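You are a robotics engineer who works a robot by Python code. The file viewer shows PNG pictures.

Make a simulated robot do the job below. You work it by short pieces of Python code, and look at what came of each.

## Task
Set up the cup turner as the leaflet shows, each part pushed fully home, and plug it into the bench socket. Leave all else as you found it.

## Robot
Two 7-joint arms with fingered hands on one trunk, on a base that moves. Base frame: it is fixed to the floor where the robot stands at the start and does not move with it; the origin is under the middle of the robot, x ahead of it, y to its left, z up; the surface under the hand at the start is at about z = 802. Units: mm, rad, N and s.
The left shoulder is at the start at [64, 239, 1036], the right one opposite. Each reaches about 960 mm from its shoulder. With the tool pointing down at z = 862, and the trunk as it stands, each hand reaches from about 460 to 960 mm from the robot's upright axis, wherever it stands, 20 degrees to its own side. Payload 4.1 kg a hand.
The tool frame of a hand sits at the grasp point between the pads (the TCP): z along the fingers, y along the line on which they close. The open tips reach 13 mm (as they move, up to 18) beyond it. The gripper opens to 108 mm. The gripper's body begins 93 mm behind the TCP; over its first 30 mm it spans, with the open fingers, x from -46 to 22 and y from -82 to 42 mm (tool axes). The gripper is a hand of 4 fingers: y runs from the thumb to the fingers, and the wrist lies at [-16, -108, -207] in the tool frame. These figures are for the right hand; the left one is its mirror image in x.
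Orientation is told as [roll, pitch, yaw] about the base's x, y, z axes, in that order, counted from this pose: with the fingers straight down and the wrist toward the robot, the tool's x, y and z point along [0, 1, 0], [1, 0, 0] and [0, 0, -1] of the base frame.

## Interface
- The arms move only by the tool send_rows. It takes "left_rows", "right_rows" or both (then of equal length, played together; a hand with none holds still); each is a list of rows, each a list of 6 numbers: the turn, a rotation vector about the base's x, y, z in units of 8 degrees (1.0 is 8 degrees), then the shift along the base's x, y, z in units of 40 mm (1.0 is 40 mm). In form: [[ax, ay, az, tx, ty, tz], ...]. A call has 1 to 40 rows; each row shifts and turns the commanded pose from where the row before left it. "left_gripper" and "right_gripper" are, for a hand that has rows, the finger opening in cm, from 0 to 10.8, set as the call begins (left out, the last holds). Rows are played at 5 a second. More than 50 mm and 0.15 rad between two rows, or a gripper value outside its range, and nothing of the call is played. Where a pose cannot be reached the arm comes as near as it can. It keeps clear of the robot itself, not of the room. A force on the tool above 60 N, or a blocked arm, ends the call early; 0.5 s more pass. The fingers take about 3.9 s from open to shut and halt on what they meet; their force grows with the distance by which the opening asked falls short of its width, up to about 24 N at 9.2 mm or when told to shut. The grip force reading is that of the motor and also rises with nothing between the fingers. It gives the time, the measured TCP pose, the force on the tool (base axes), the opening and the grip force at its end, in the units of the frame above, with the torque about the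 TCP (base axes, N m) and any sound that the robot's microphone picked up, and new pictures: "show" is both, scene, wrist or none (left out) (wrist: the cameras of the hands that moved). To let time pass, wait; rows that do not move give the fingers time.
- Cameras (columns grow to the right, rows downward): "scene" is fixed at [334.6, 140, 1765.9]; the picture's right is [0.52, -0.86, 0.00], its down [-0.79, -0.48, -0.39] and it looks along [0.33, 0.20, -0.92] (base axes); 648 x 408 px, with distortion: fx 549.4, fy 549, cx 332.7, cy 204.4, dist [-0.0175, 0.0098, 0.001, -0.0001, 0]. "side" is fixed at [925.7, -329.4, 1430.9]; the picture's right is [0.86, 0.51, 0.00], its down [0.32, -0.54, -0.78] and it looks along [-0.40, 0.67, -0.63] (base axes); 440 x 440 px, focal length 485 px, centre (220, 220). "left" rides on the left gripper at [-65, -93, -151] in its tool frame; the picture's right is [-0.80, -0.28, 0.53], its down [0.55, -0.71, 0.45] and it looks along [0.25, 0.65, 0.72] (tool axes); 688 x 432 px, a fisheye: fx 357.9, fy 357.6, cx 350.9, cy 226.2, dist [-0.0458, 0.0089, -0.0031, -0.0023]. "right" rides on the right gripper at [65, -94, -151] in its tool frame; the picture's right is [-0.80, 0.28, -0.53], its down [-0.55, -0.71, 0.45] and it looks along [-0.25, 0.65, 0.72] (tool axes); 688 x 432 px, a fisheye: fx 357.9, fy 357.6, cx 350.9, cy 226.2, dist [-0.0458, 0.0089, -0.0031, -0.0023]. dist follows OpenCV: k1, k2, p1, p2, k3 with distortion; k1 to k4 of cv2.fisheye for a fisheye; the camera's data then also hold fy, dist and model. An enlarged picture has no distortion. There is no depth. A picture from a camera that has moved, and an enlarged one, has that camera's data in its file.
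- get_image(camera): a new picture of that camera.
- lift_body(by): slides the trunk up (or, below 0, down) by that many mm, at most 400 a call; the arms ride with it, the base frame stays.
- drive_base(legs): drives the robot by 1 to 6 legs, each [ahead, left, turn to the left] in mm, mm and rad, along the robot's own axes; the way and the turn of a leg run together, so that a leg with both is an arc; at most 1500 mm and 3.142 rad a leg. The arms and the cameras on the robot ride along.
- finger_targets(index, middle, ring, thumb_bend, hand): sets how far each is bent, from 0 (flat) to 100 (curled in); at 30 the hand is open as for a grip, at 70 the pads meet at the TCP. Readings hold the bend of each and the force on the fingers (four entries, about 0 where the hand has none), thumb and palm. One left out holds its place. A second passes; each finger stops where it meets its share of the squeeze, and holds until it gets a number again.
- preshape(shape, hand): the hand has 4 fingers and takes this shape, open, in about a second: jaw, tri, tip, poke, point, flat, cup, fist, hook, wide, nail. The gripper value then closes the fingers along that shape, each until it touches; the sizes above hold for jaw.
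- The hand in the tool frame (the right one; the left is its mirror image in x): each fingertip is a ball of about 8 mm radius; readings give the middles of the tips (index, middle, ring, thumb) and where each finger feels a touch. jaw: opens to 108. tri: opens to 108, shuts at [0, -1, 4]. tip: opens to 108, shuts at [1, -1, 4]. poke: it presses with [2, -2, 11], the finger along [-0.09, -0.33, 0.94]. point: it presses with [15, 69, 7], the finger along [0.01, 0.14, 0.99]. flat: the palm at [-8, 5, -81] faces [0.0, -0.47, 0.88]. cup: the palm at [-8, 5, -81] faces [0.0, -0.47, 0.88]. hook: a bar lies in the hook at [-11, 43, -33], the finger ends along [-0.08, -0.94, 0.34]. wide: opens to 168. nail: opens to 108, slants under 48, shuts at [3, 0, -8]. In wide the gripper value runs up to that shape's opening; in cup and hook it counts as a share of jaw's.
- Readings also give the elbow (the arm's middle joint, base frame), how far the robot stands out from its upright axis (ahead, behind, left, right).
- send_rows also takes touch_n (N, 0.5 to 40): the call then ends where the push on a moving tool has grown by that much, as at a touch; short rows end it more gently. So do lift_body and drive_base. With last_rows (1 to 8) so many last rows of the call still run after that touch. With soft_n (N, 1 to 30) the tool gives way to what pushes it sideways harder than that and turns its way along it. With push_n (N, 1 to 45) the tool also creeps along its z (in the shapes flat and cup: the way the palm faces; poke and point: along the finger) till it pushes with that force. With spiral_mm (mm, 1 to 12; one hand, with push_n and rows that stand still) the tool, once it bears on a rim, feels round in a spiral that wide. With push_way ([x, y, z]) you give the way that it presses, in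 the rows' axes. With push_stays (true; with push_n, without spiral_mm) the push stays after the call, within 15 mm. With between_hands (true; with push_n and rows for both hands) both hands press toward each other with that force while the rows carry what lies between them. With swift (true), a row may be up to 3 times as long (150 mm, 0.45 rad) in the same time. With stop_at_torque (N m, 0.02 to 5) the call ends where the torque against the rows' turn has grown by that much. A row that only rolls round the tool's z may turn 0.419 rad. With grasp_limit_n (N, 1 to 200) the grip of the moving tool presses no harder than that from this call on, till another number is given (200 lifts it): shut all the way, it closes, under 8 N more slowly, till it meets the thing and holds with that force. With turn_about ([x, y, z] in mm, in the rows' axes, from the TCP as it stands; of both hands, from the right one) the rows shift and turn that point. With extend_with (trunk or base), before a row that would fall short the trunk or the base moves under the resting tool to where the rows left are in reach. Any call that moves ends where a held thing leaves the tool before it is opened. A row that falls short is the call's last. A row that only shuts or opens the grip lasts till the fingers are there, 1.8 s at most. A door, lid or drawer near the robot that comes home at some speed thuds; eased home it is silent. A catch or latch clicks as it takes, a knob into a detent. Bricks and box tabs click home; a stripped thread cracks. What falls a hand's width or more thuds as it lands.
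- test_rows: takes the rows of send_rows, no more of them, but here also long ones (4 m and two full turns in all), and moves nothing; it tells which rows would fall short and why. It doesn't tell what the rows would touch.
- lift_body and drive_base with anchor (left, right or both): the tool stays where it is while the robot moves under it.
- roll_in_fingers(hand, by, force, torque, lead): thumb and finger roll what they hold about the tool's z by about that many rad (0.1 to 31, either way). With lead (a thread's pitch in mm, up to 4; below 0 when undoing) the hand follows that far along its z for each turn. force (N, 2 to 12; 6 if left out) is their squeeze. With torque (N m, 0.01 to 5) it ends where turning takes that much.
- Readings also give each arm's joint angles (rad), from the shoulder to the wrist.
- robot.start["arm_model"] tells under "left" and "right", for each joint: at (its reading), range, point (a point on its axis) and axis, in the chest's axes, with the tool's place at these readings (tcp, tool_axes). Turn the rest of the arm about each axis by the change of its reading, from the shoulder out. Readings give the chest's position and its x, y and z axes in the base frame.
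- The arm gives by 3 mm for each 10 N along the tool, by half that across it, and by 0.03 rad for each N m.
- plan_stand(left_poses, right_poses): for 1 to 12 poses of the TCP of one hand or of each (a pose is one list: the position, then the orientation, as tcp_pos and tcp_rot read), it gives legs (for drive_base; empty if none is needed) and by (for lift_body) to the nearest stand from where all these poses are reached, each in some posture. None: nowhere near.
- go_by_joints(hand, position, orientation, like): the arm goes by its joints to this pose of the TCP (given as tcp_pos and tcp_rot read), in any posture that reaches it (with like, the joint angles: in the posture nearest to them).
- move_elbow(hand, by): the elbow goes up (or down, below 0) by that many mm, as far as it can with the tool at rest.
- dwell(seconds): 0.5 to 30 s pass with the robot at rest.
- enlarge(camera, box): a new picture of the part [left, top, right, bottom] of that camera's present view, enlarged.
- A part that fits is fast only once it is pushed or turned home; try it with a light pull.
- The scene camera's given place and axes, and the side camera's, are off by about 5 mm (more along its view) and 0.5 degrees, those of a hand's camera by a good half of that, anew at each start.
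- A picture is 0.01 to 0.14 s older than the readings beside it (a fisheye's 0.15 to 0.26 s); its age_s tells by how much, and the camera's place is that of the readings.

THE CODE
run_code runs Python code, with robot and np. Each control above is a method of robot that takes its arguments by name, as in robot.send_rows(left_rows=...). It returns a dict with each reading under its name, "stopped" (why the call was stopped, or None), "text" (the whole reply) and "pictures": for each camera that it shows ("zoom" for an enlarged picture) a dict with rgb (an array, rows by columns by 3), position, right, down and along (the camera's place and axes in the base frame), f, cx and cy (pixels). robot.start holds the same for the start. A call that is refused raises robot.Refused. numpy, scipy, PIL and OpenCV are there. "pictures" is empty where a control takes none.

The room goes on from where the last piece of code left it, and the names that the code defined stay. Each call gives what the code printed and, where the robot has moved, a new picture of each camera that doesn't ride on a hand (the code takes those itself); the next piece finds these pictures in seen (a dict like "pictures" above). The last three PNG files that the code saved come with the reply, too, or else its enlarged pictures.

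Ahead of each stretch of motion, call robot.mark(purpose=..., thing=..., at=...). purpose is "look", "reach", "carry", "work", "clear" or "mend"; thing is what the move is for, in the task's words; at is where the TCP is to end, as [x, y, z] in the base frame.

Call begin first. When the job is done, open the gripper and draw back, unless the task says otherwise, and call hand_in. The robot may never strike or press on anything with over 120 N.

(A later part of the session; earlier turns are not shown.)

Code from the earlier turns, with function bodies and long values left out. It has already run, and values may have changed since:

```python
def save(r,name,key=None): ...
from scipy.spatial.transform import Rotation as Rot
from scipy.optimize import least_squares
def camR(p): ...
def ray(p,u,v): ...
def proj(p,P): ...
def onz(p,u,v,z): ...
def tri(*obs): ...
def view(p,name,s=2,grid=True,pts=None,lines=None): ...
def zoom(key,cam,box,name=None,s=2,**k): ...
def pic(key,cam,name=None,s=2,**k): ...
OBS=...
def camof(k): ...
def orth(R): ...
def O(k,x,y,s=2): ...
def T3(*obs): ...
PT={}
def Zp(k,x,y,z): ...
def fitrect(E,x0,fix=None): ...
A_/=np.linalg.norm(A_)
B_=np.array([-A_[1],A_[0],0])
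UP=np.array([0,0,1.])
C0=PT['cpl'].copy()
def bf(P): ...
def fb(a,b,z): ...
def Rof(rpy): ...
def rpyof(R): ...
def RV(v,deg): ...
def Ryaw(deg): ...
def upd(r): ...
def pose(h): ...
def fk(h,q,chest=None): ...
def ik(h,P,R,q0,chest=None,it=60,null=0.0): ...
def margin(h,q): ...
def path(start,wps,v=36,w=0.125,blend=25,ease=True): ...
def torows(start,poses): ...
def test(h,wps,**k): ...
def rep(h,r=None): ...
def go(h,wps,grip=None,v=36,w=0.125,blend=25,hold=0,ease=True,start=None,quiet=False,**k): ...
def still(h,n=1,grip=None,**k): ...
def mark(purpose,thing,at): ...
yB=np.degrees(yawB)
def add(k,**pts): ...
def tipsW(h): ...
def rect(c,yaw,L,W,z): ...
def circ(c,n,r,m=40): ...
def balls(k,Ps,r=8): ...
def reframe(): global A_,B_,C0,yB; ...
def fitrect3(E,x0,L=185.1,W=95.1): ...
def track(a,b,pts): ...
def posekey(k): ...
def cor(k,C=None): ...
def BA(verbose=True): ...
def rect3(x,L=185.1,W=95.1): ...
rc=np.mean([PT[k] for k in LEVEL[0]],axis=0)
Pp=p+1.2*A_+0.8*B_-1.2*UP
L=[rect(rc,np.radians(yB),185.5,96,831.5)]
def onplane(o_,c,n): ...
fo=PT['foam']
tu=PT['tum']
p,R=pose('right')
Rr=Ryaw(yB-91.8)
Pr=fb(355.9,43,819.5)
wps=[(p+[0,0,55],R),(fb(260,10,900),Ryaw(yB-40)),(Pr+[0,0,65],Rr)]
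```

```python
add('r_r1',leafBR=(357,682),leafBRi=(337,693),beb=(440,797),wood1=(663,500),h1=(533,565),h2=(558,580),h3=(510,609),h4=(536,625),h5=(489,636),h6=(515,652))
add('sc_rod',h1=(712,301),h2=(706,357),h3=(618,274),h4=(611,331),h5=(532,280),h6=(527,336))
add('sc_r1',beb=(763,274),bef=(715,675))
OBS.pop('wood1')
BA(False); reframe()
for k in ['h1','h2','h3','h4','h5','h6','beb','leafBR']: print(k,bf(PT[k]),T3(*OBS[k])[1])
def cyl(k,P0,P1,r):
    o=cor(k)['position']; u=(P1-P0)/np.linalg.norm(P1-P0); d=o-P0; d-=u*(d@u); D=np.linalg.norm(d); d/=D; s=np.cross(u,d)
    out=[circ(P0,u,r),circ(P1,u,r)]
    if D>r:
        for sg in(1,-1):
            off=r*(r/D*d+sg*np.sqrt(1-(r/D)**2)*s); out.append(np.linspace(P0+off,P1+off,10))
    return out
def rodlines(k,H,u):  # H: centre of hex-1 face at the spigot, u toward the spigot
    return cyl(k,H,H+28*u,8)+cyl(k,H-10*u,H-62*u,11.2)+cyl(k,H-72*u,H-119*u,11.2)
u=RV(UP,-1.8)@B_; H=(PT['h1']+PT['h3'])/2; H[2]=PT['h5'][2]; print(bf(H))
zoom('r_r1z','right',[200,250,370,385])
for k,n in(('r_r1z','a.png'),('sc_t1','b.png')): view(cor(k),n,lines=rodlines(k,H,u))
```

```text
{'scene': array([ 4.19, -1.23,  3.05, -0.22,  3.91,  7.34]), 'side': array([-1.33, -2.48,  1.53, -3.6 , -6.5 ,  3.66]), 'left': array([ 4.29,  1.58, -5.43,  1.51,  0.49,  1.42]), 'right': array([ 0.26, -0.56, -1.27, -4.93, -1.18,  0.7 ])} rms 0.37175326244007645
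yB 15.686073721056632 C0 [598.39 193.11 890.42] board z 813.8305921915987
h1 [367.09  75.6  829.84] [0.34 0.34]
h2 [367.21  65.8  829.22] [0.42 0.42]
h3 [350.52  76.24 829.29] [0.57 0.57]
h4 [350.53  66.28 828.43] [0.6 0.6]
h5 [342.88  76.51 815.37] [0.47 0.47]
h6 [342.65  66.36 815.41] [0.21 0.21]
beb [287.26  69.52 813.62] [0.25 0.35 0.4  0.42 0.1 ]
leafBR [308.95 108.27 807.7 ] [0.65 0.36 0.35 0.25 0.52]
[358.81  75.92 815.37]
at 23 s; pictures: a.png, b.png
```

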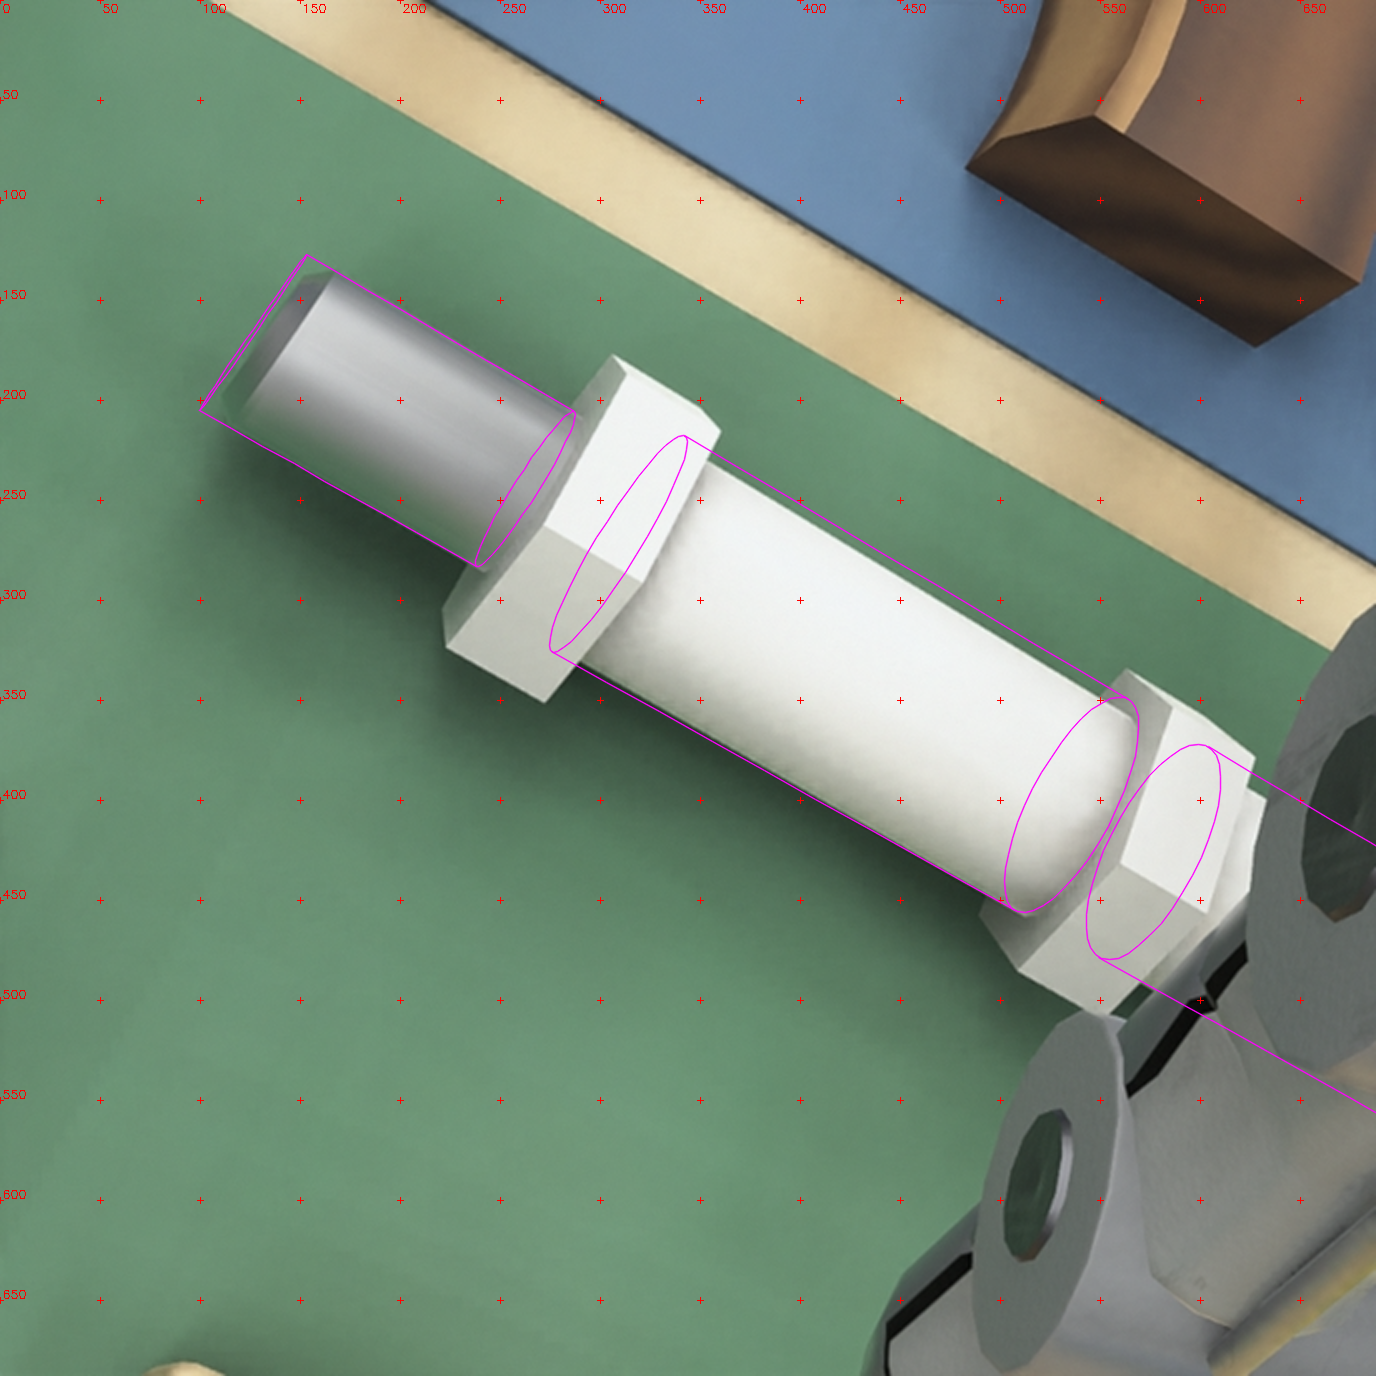

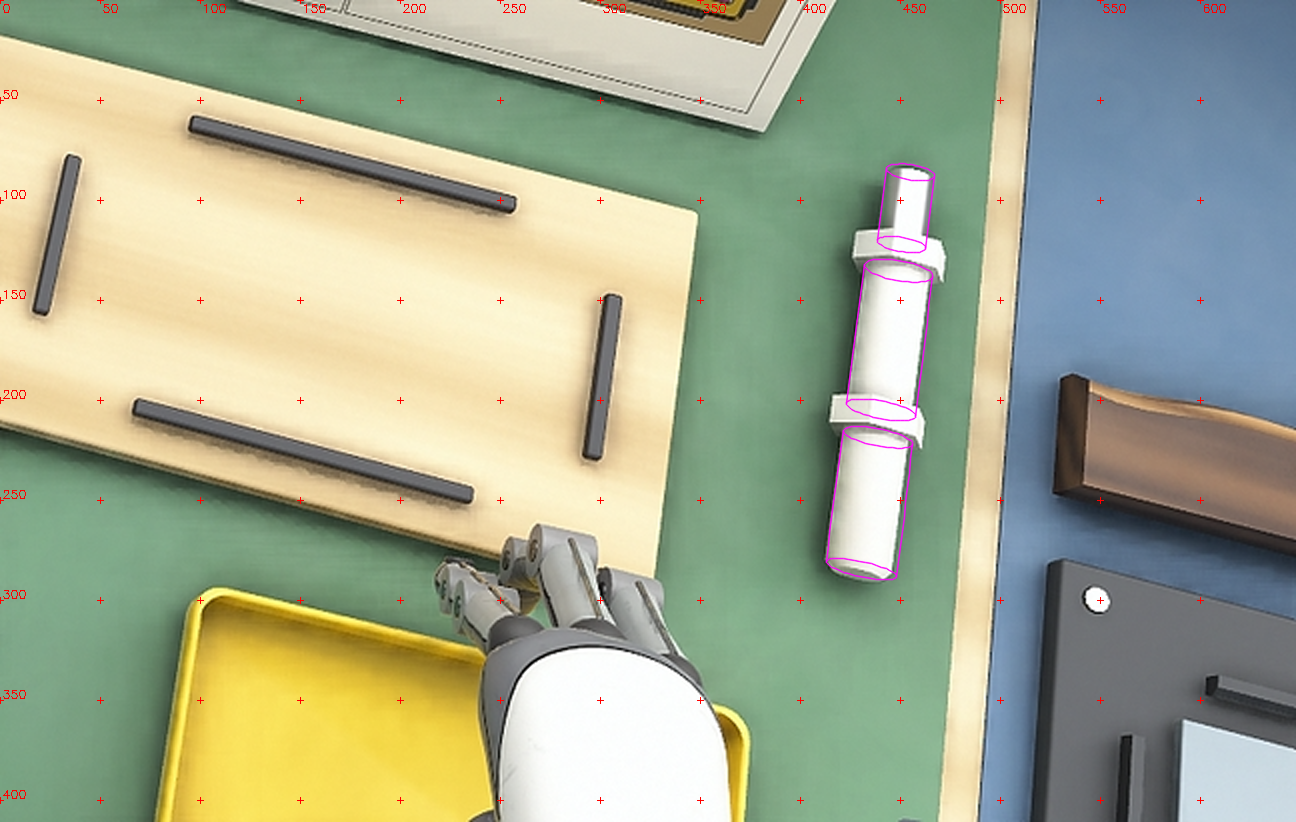

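```python
Pr=H-32*u-0.4*A_; Pr[2]=817.3; Rr=Ryaw(yB-91.8)
mark('reach','rod',Pr)
r=go('right',[(Pr+[0,0,25],Rr),(Pr,Rr)],grip=4.2,v=10,blend=5,touch_n=5,grasp_limit_n=200)
if not r['stopped']: still('right',2,grip=0)
pic('r_r2','right','a.png')
```

```text
right t 25.9 stop: None | pos [ 739.2 -138.3  816.4] bf [357.13  45.96 816.4 ] rpy [  0.23   0.17 -76.32] 
  F [-0.6, -0.2, -0.6] T [0.01, 0.0, -0.01] w 40.3 gf 0.1 ff [0.0, 0.0, 0.0, 0.0, 0.1, 0.0] 
  tips [[8.8, 28.4, 4.1], [-9.5, 28.5, 4.1], [-26.5, -7.9, -59.5], [-1.9, -29.0, 2.3]] q [1.628, 0.524, -1.532, 0.972, -1.897, 1.751, -1.077]
  > right joints allow a turn about the tool's z of: [0.698, -1.745]
right t 28.0 stop: None | pos [ 739.3 -138.5  816.7] bf [357.35  46.   816.7 ] rpy [  0.23   0.17 -76.32] 
  F [-0.1, 0.1, -0.4] T [0.0, -0.04, 0.0] w 14.2 gf 23.9 ff [12.0, 11.0, 0.0, 0.1, 22.7, 0.0] 
  tips [[10.7, 15.6, 3.7], [-8.7, 14.9, 3.5], [-27.5, -6.1, -68.5], [0.0, -16.2, 3.5]] q [1.628, 0.525, -1.532, 0.974, -1.899, 1.751, -1.077]
  > left_mean force: [0.01, 0.15, -0.11]
  > right_mean force: [0.03, 0.21, -0.06]
  > right_touch: [[10.0, 9.9, 3.8], [-8.0, 9.9, 3.1], -, [-0.2, -9.7, 1.4]]
  > right joints allow a turn about the tool's z of: [0.698, -1.745]
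at 28 s; pictures: scene, side, a.png
```

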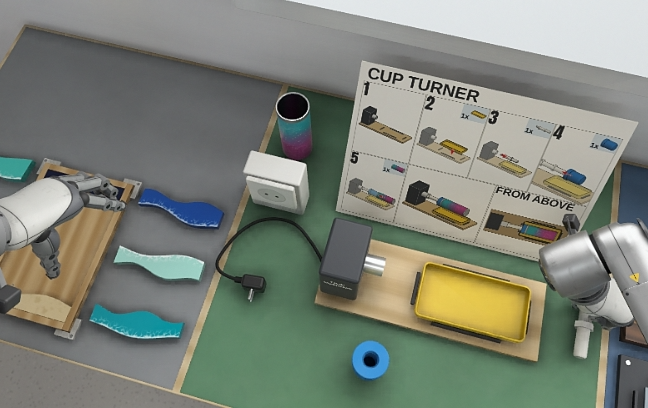

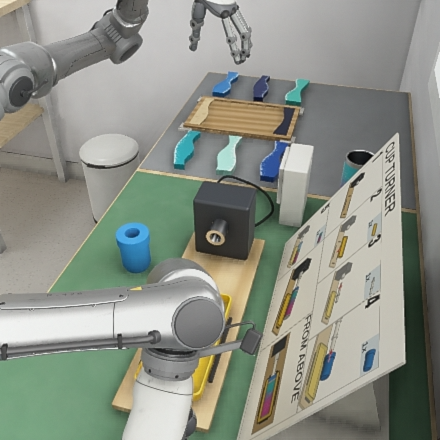

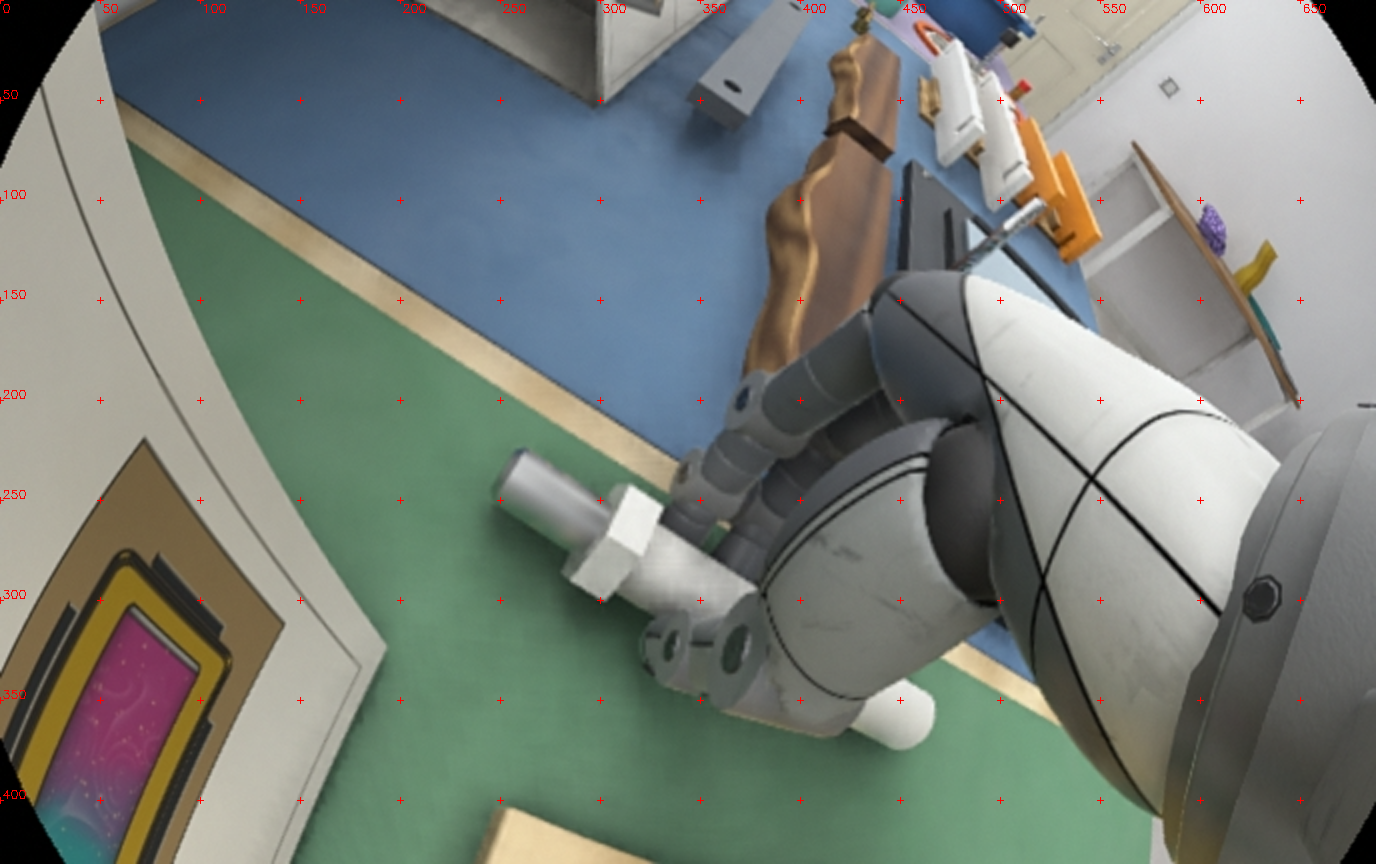

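```python
p,R=pose('right')
Ri=Ryaw(yB); Pi=fb(70,0,892.6)
mark('carry','rod',Pi)
go('right',[(p+[0,0,60]-10*B_,R),(fb(270,0,900),Ryaw(yB-50)),(fb(130,0,893),Ri),(Pi,Ri)],v=30,w=.11,blend=25)
p,R=pose('right'); Hh=p+R@[30,0,2.2]; uh=R[:,0]
zoom('r_r3','right',[170,150,480,390]); zoom('sd_r3','side',[150,205,270,325]); zoom('sc_r3','scene',[350,225,490,315])
for k,n in(('r_r3','a.png'),('sd_r3','b.png'),('sc_r3','c.png')): view(cor(k),n,lines=rodlines(k,Hh,uh)+[circ(C0,A_,10.3),circ(C0,A_,16)])
```

```text
right t 32.5 stop: None | pos [615.2 123.  892.6] bf [ 72.04  -2.77 892.6 ] rpy [-0.06  0.17 15.47] 
  F [-0.1, 0.4, -1.5] T [0.03, 0.0, -0.02] w 14.2 gf 24.4 ff [12.0, 10.5, 0.0, 0.0, 22.3, 0.0] 
  tips [[8.2, 14.7, 4.3], [-10.2, 14.4, 4.1], [-26.8, -3.9, -71.8], [0.0, -16.2, 3.5]] q [1.768, 0.492, -1.384, 1.497, -1.918, 1.234, -1.939]
  > right_touch: [[7.6, 9.8, 3.2], [-10.0, 10.3, 3.1], -, [-0.1, -10.6, 1.8]]
  > right joints allow a turn about the tool's z of: [1.745, -0.698]
at 33 s; pictures: scene, side, a.png, b.png, c.png
```

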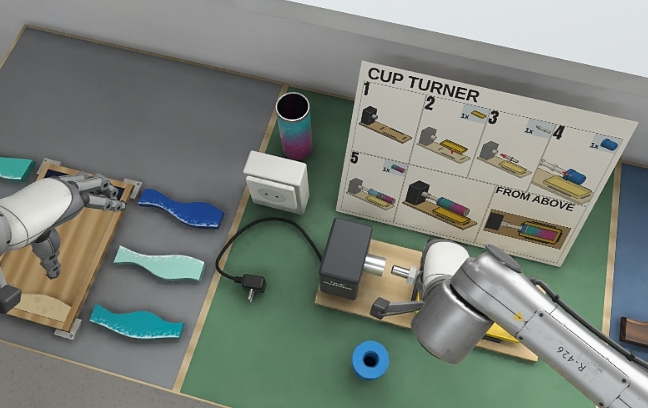

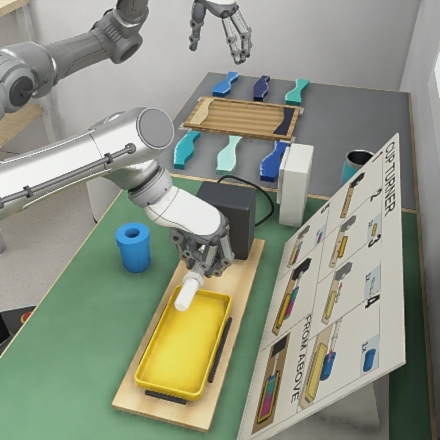

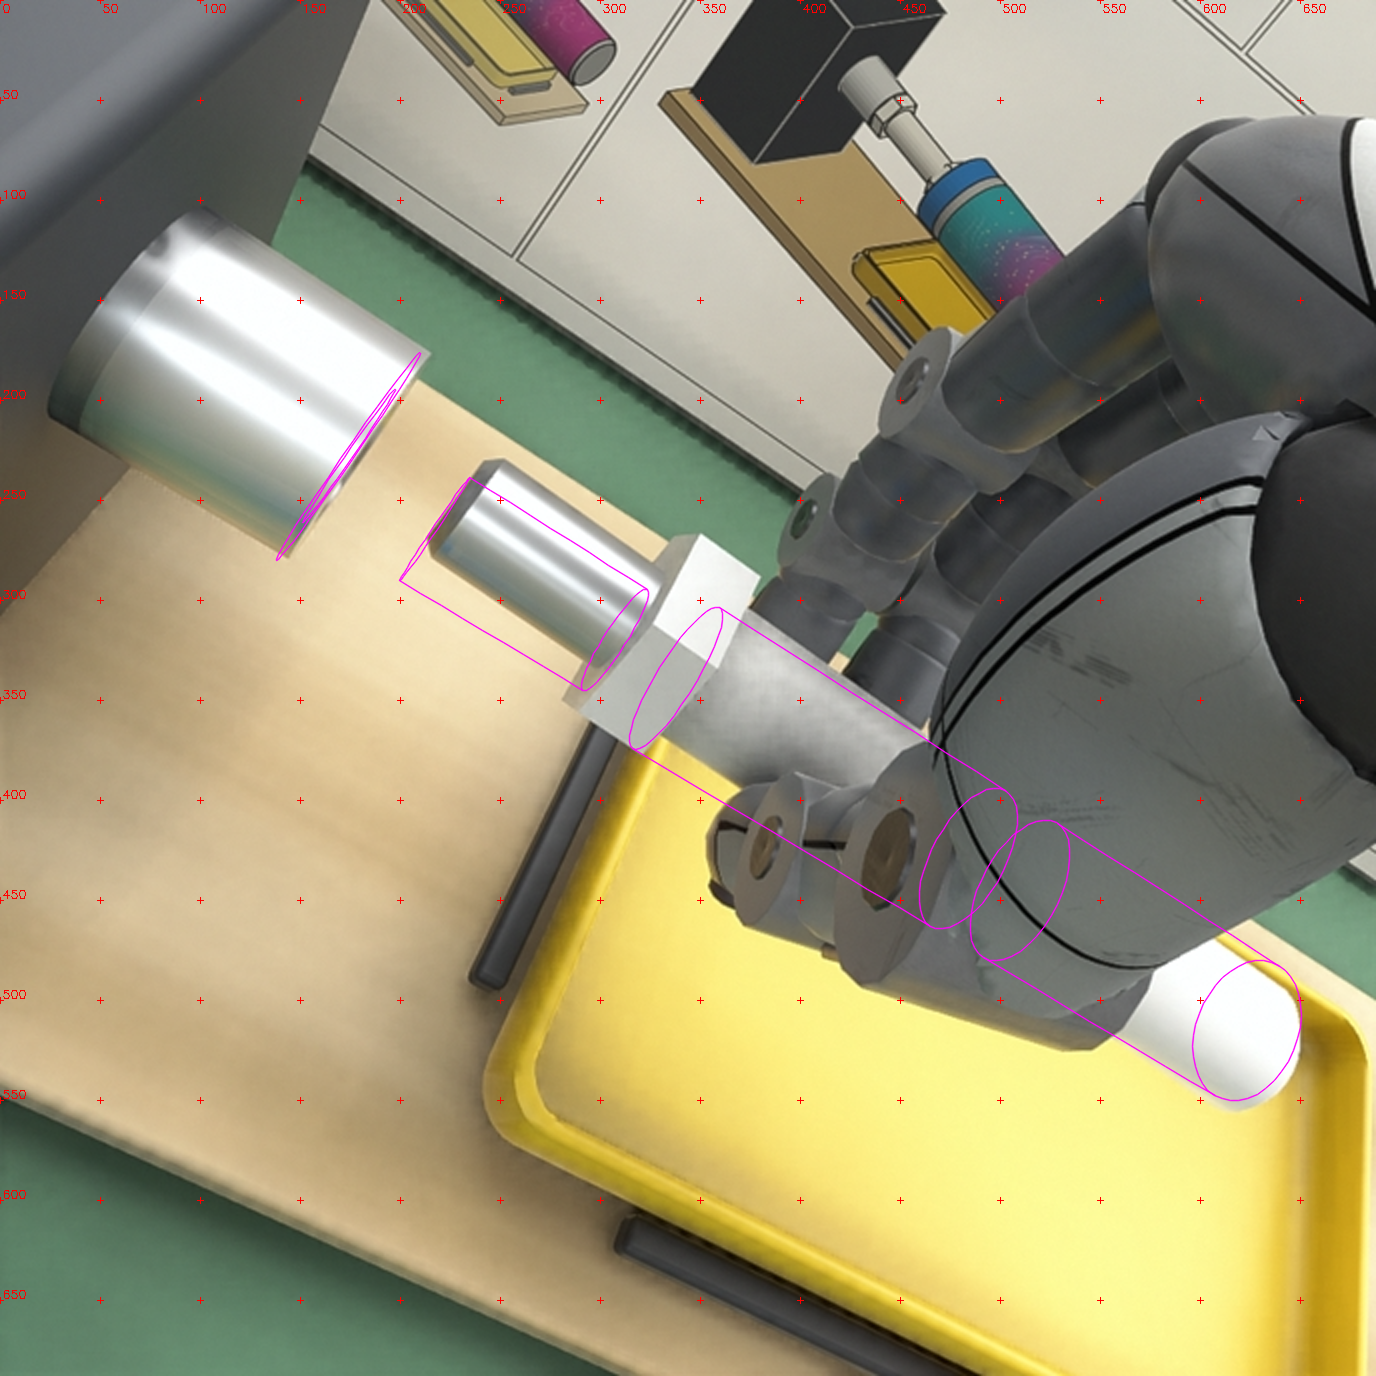

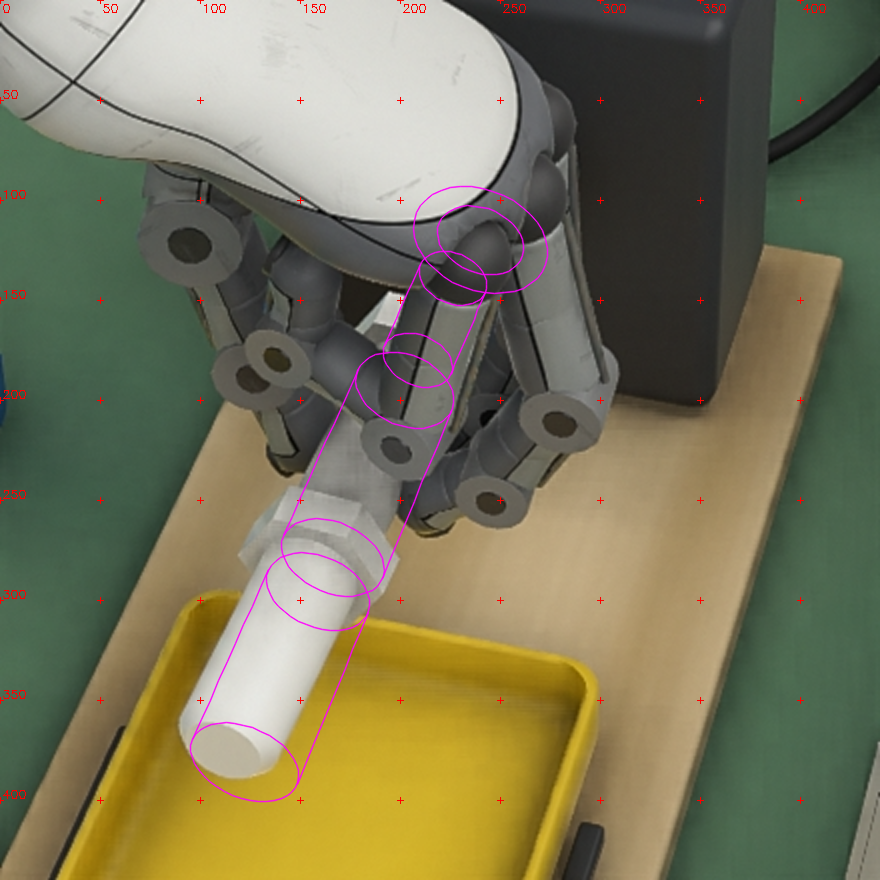

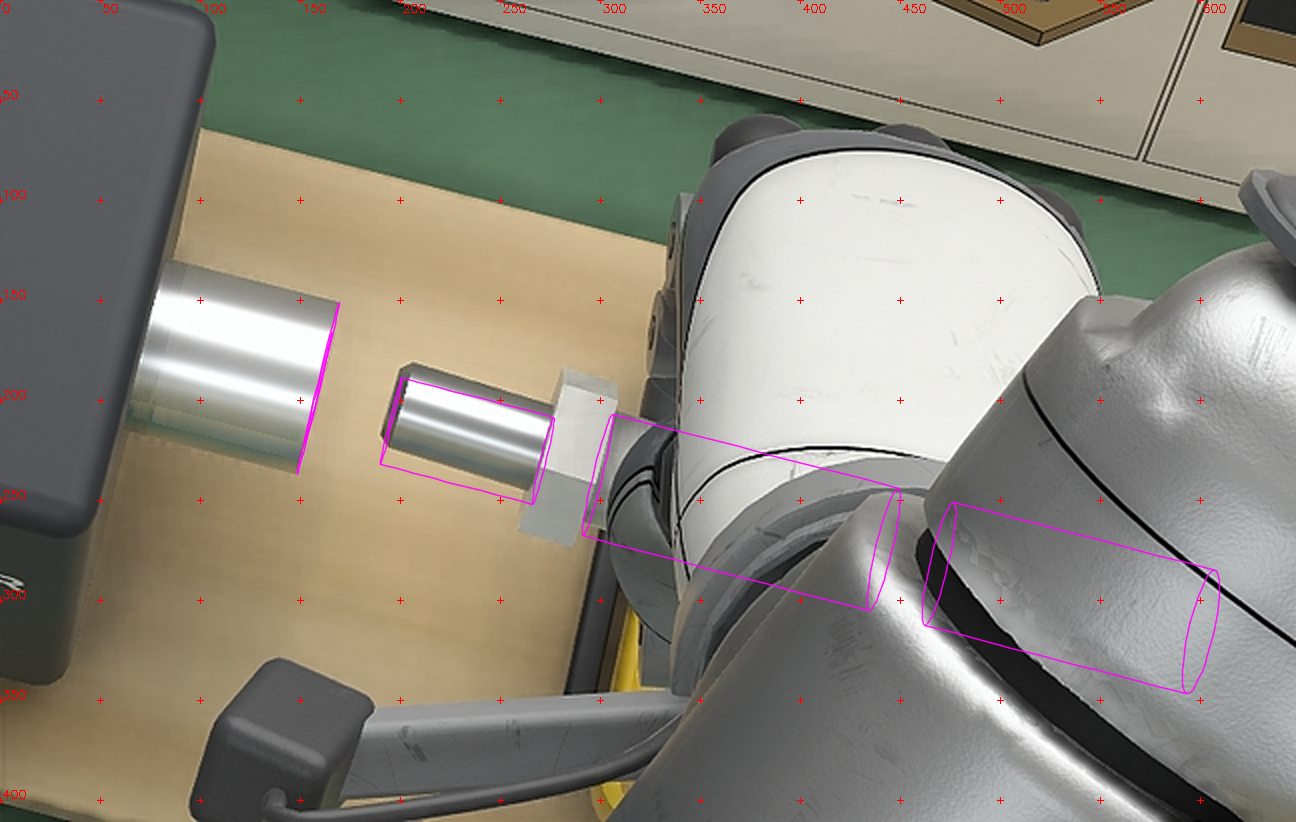

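```python
add('r_r3',cpl=(359,454),e1f=(483,979),frm=(622,1230))
BA(False); reframe()
def fitaxis(pts,sil,x0,prior=None):
    """axis: origin (a,b,z) + s*u, u = -A turned by slopes. pts: (k,x,y,s); sil: (k,x,y,r) outline points"""
    def mk(x):
        u=-A_+x[3]*B_+x[4]*UP; return fb(*x[:3]),u/np.linalg.norm(u)
    def f(x):
        H,u=mk(x); r=[]
        for k,a,b,s in pts:
            o,d=ray(*O(k,a,b)); v=H+s*u-o; r+=list(v-d*(v@d))
        for k,a,b,rad in sil:
            o,d=ray(*O(k,a,b)); n=np.cross(d,u); r.append(abs((o-H)@n)/np.linalg.norm(n)-rad)
        return r
    s=least_squares(f,x0); print('axis',s.x[:3],'deg toward b,z',np.degrees(s.x[3:]),'res',s.fun); return mk(s.x)
Hh,uh=fitaxis([('r_r3',457,502,28),('sc_r3',393,401,28),('sd_r3',229,750,-119.5)],
 [('r_r3',505,460,7.8),('r_r3',650,558,7.8),('r_r3',437,562,7.8),('r_r3',580,655,7.8),('r_r3',665,742,10.8),('r_r3',750,622,10.8),('r_r3',1140,1042,10.8),('r_r3',1200,1094,10.8),('r_r3',1215,942,10.8),('r_r3',1275,978,10.8),
  ('sc_r3',415,363,7.8),('sc_r3',552,400,7.8),('sc_r3',393,449,7.8),('sc_r3',525,486,7.8),
  ('sd_r3',183,712,10.8),('sd_r3',262,565,10.8),('sd_r3',283,752,10.8),('sd_r3',345,620,10.8),('sd_r3',305,482,10.8),('sd_r3',390,510,10.8)],[42,0,890,0,0])
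print(bf(Hh+28*uh),bf(Hh-119.5*uh),C0[2])
p,R=pose('right'); print(R.T@(Hh-p),R.T@uh)
```

```text
{'scene': array([ 4.55, -1.35,  2.96, -0.01,  3.6 ,  8.  ]), 'side': array([-1.37, -2.34,  1.38, -3.61, -6.03,  3.97]), 'left': array([ 3.89,  1.67, -5.01,  1.78,  0.69,  1.75]), 'right': array([ 0.01, -0.85, -1.29, -5.74, -0.81,  0.29])} rms 0.3715014529329527
yB 15.65257155170794 C0 [598.73 193.12 890.4 ] board z 813.5597534235956
axis [ 41.57  -1.5  893.84] deg toward b,z [2.51 0.45] res [-0.02  0.36  0.03 -0.13 -0.23 -0.05 -0.51 -0.28  0.08  0.14  0.5   0.03 -0.25  0.08 -1.84 -1.69 -0.19 -1.13 -0.35  0.05  0.81  0.23 -0.31  0.07 -0.79 -0.49
 -0.55 -1.01 -1.89]
[ 13.6   -0.28 894.06] [160.95  -6.72 892.91] 890.4043479612761
[30.4   1.46 -1.27] [ 1.    0.04 -0.01]
at 33 s; pictures: none, as the robot has not moved
```

```python
def align(u,t,frac=1):
    ax=np.cross(u,t); return Rot.from_rotvec(ax/np.linalg.norm(ax)*np.arctan2(np.linalg.norm(ax),u@t)*frac).as_matrix()
p,R=pose('right'); Ht,ut=R.T@(Hh-p),R.T@uh
R2=align(uh,-A_,.92)@R; P2=fb(4,0,C0[2]+0.4)-R2@(Ht+28*ut)
mark('carry','rod',P2)
go('right',[(P2,R2)],v=6)
p,R=pose('right'); Hh,uh=p+R@Ht,R@ut; print(bf(Hh+28*uh),bf(Hh-119.5*uh))
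zoom('r_r4','right',[205,185,385,325]); zoom('sd_r4','side',[160,240,240,320]); zoom('sc_r4','scene',[355,240,455,300])
for k,n in(('r_r4','a.png'),('sd_r4','b.png'),('sc_r4','c.png')): view(cor(k),n,lines=rodlines(k,fb(bf(Hh)[0],0,C0[2]),-A_)+[circ(C0,A_,16)])
```

```text
right t 33.6 stop: None | pos [616.7 134.2 891.8] bf [ 61.59   1.41 891.8 ] rpy [-0.4  -0.11 17.99] 
  F [-0.4, 0.8, -0.7] T [0.03, 0.01, 0.0] w 14.4 gf 23.8 ff [11.6, 10.3, 0.1, 0.0, 21.6, 0.0] 
  tips [[8.2, 14.7, 4.3], [-10.2, 14.4, 4.1], [-26.8, -3.9, -71.8], [0.0, -16.2, 3.5]] q [1.766, 0.473, -1.384, 1.478, -1.923, 1.211, -1.977]
  > right_touch: [[7.5, 9.7, 2.9], [-9.7, 9.0, 3.5], -, [0.1, -10.7, 2.0]]
  > right joints allow a turn about the tool's z of: [1.745, -0.698]
[  3.15   1.61 892.92] [150.65   1.66 892.63]
at 34 s; pictures: scene, side, a.png, b.png, c.png
```

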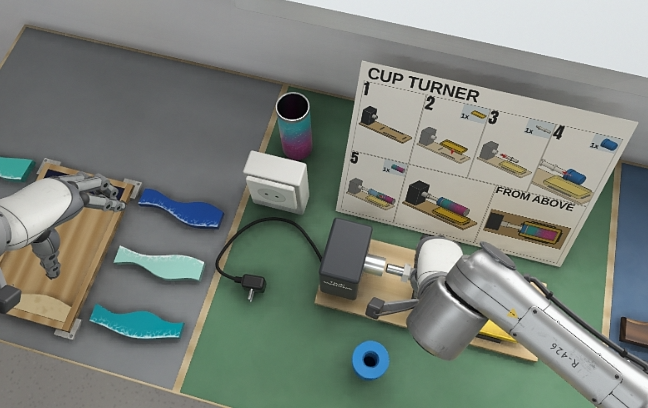

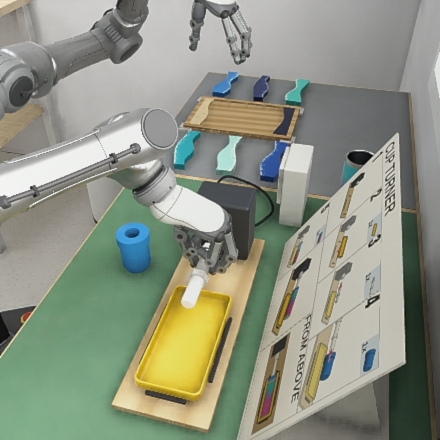

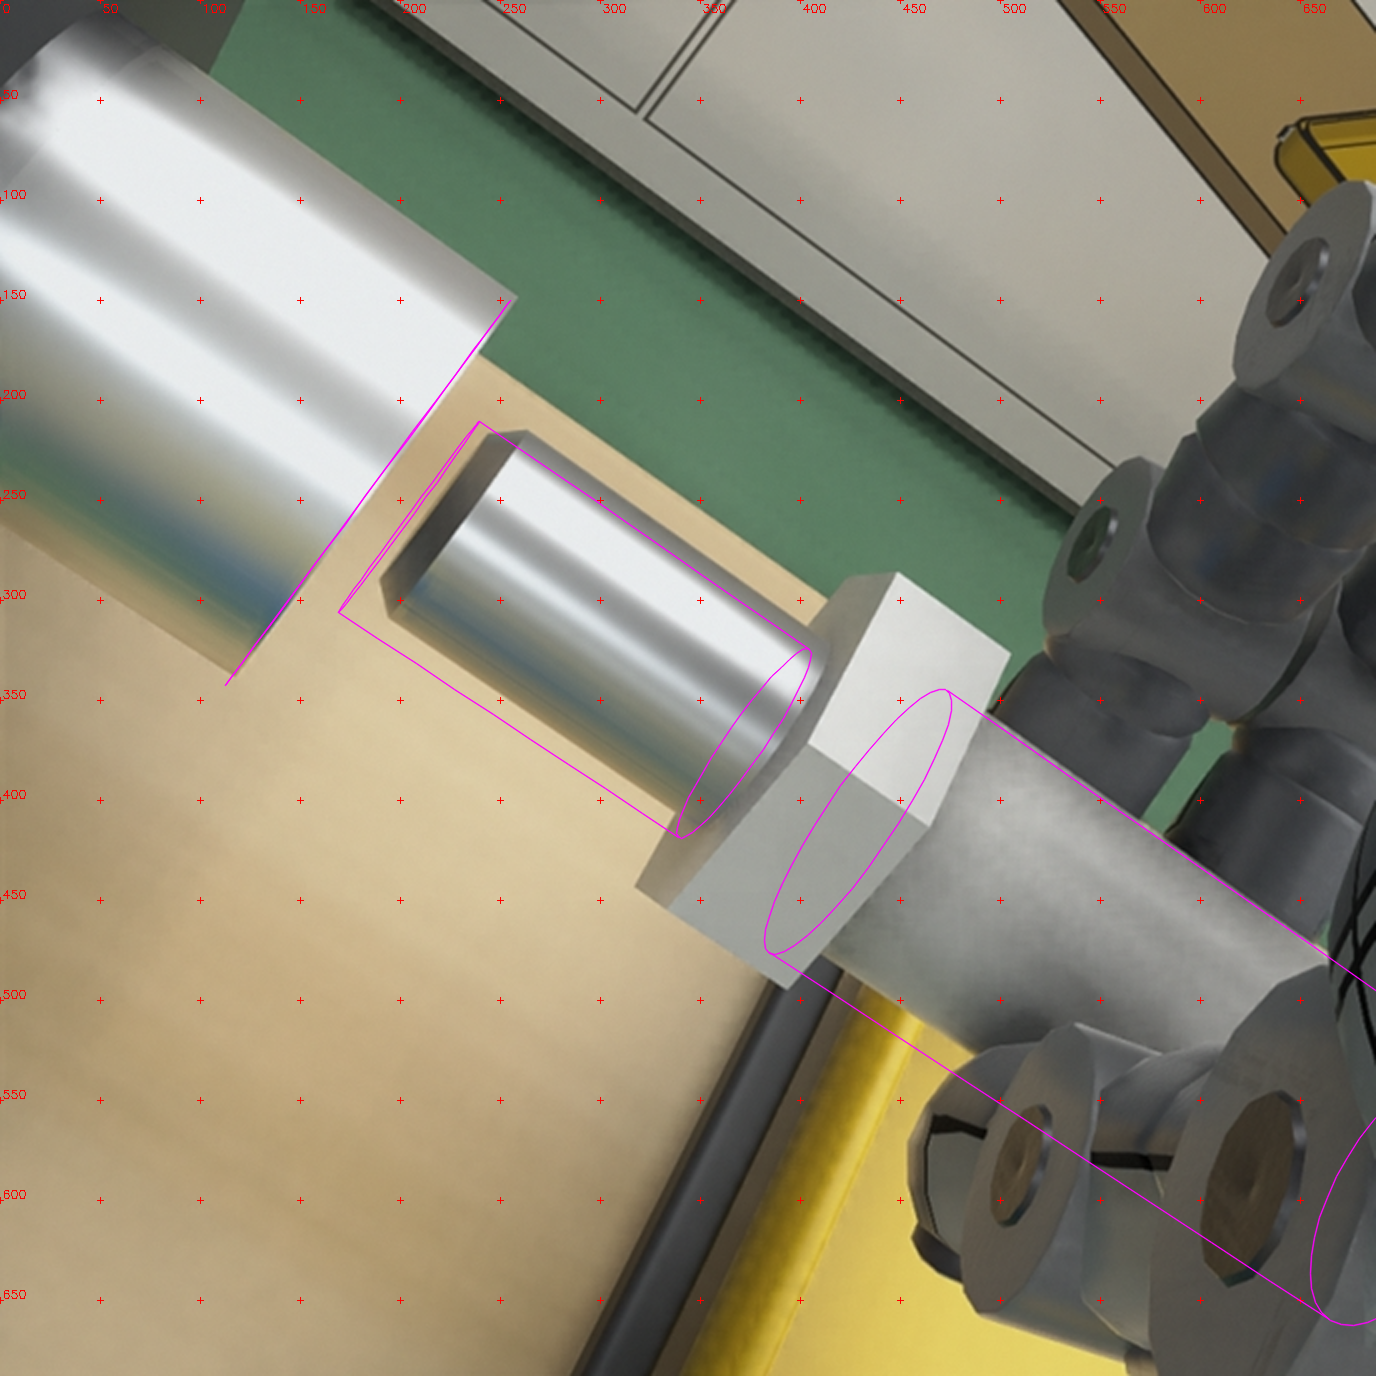

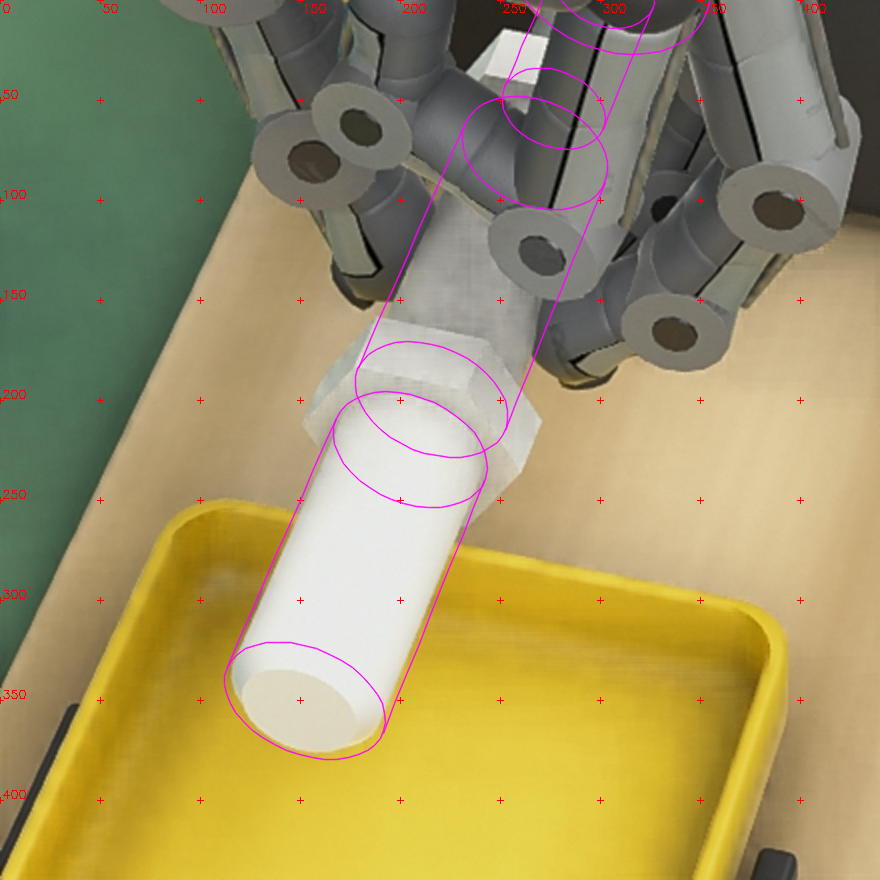

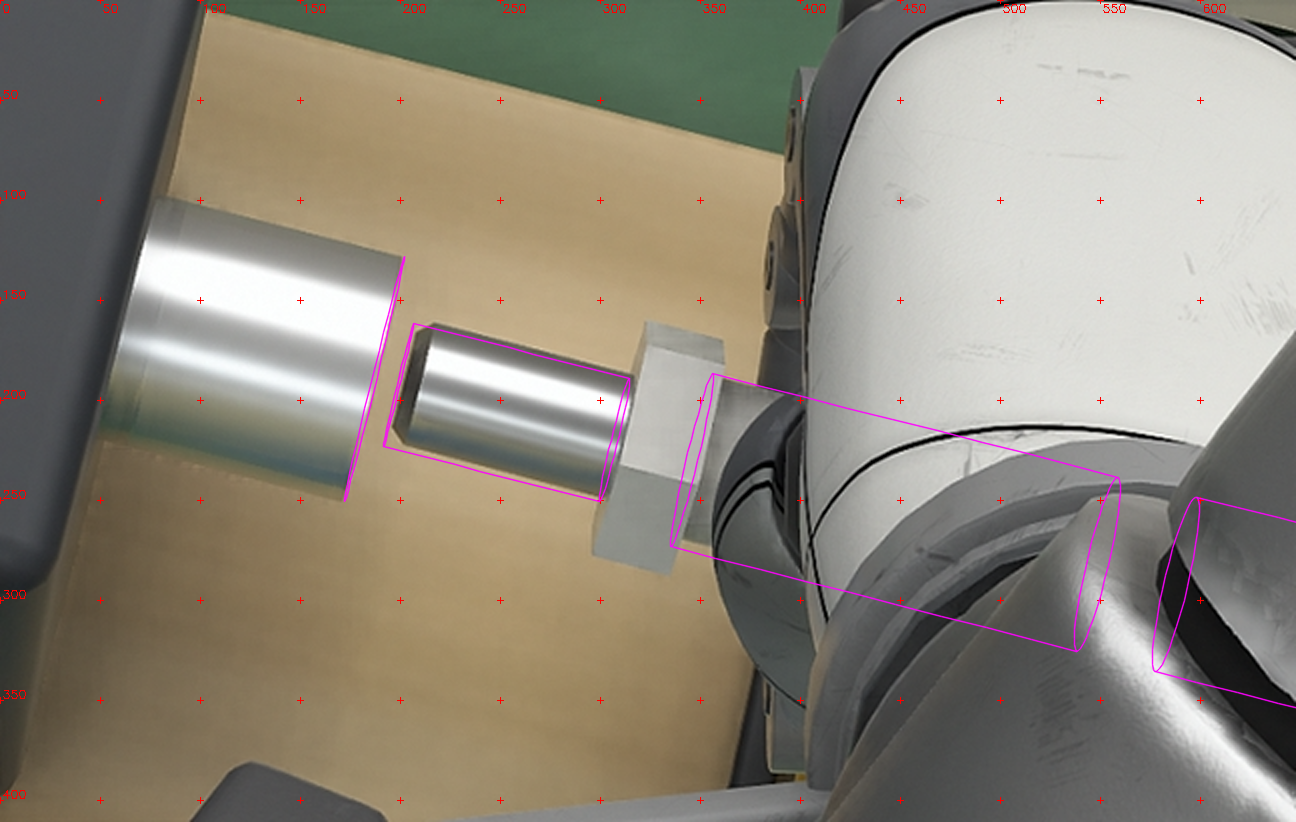

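```python
def rel(h,d,v=3,dR=np.eye(3),**k):
    p,R=pose(h); return go(h,[(p+d,dR@R)],v=v,**k)
p,R=pose('right')
mark('work','rod',p-33*A_)
r=rel('right',-36*A_-0.6*UP,v=3,touch_n=12)
zoom('r_r5','right',[205,185,385,325]); zoom('sd_r5','side',[100,180,360,440]); zoom('sc_r5','scene',[355,240,455,300])
for k,n in(('r_r5','a.png'),('sd_r5','b.png'),('sc_r5','c.png')): view(cor(k),n,lines=rodlines(k,C0,-A_)+[circ(C0,A_,16)],pts=[PT['bef'],PT['beb']])
```

```text
right t 36.9 stop: None | pos [607.4 165.  890.6] bf [ 29.42   0.77 890.6 ] rpy [-0.52 -0.17 17.65] 
  F [3.0, -10.1, 0.0] T [-0.03, -0.02, -0.05] w 14.3 gf 23.7 ff [12.0, 10.1, 0.0, 0.0, 21.7, 0.0] 
  tips [[9.7, 13.7, 3.7], [-10.2, 14.4, 4.1], [-26.8, -3.9, -71.8], [0.0, -16.2, 3.5]] q [1.791, 0.391, -1.384, 1.422, -1.927, 1.232, -1.95]
  > right_touch: [[10.3, 8.7, 3.4], [-9.8, 8.7, 3.4], -, [0.1, -10.6, 1.9]]
  > right joints allow a turn about the tool's z of: [1.396, -0.698]
  > heard: snap
at 37 s; pictures: scene, side, a.png, b.png, c.png
```

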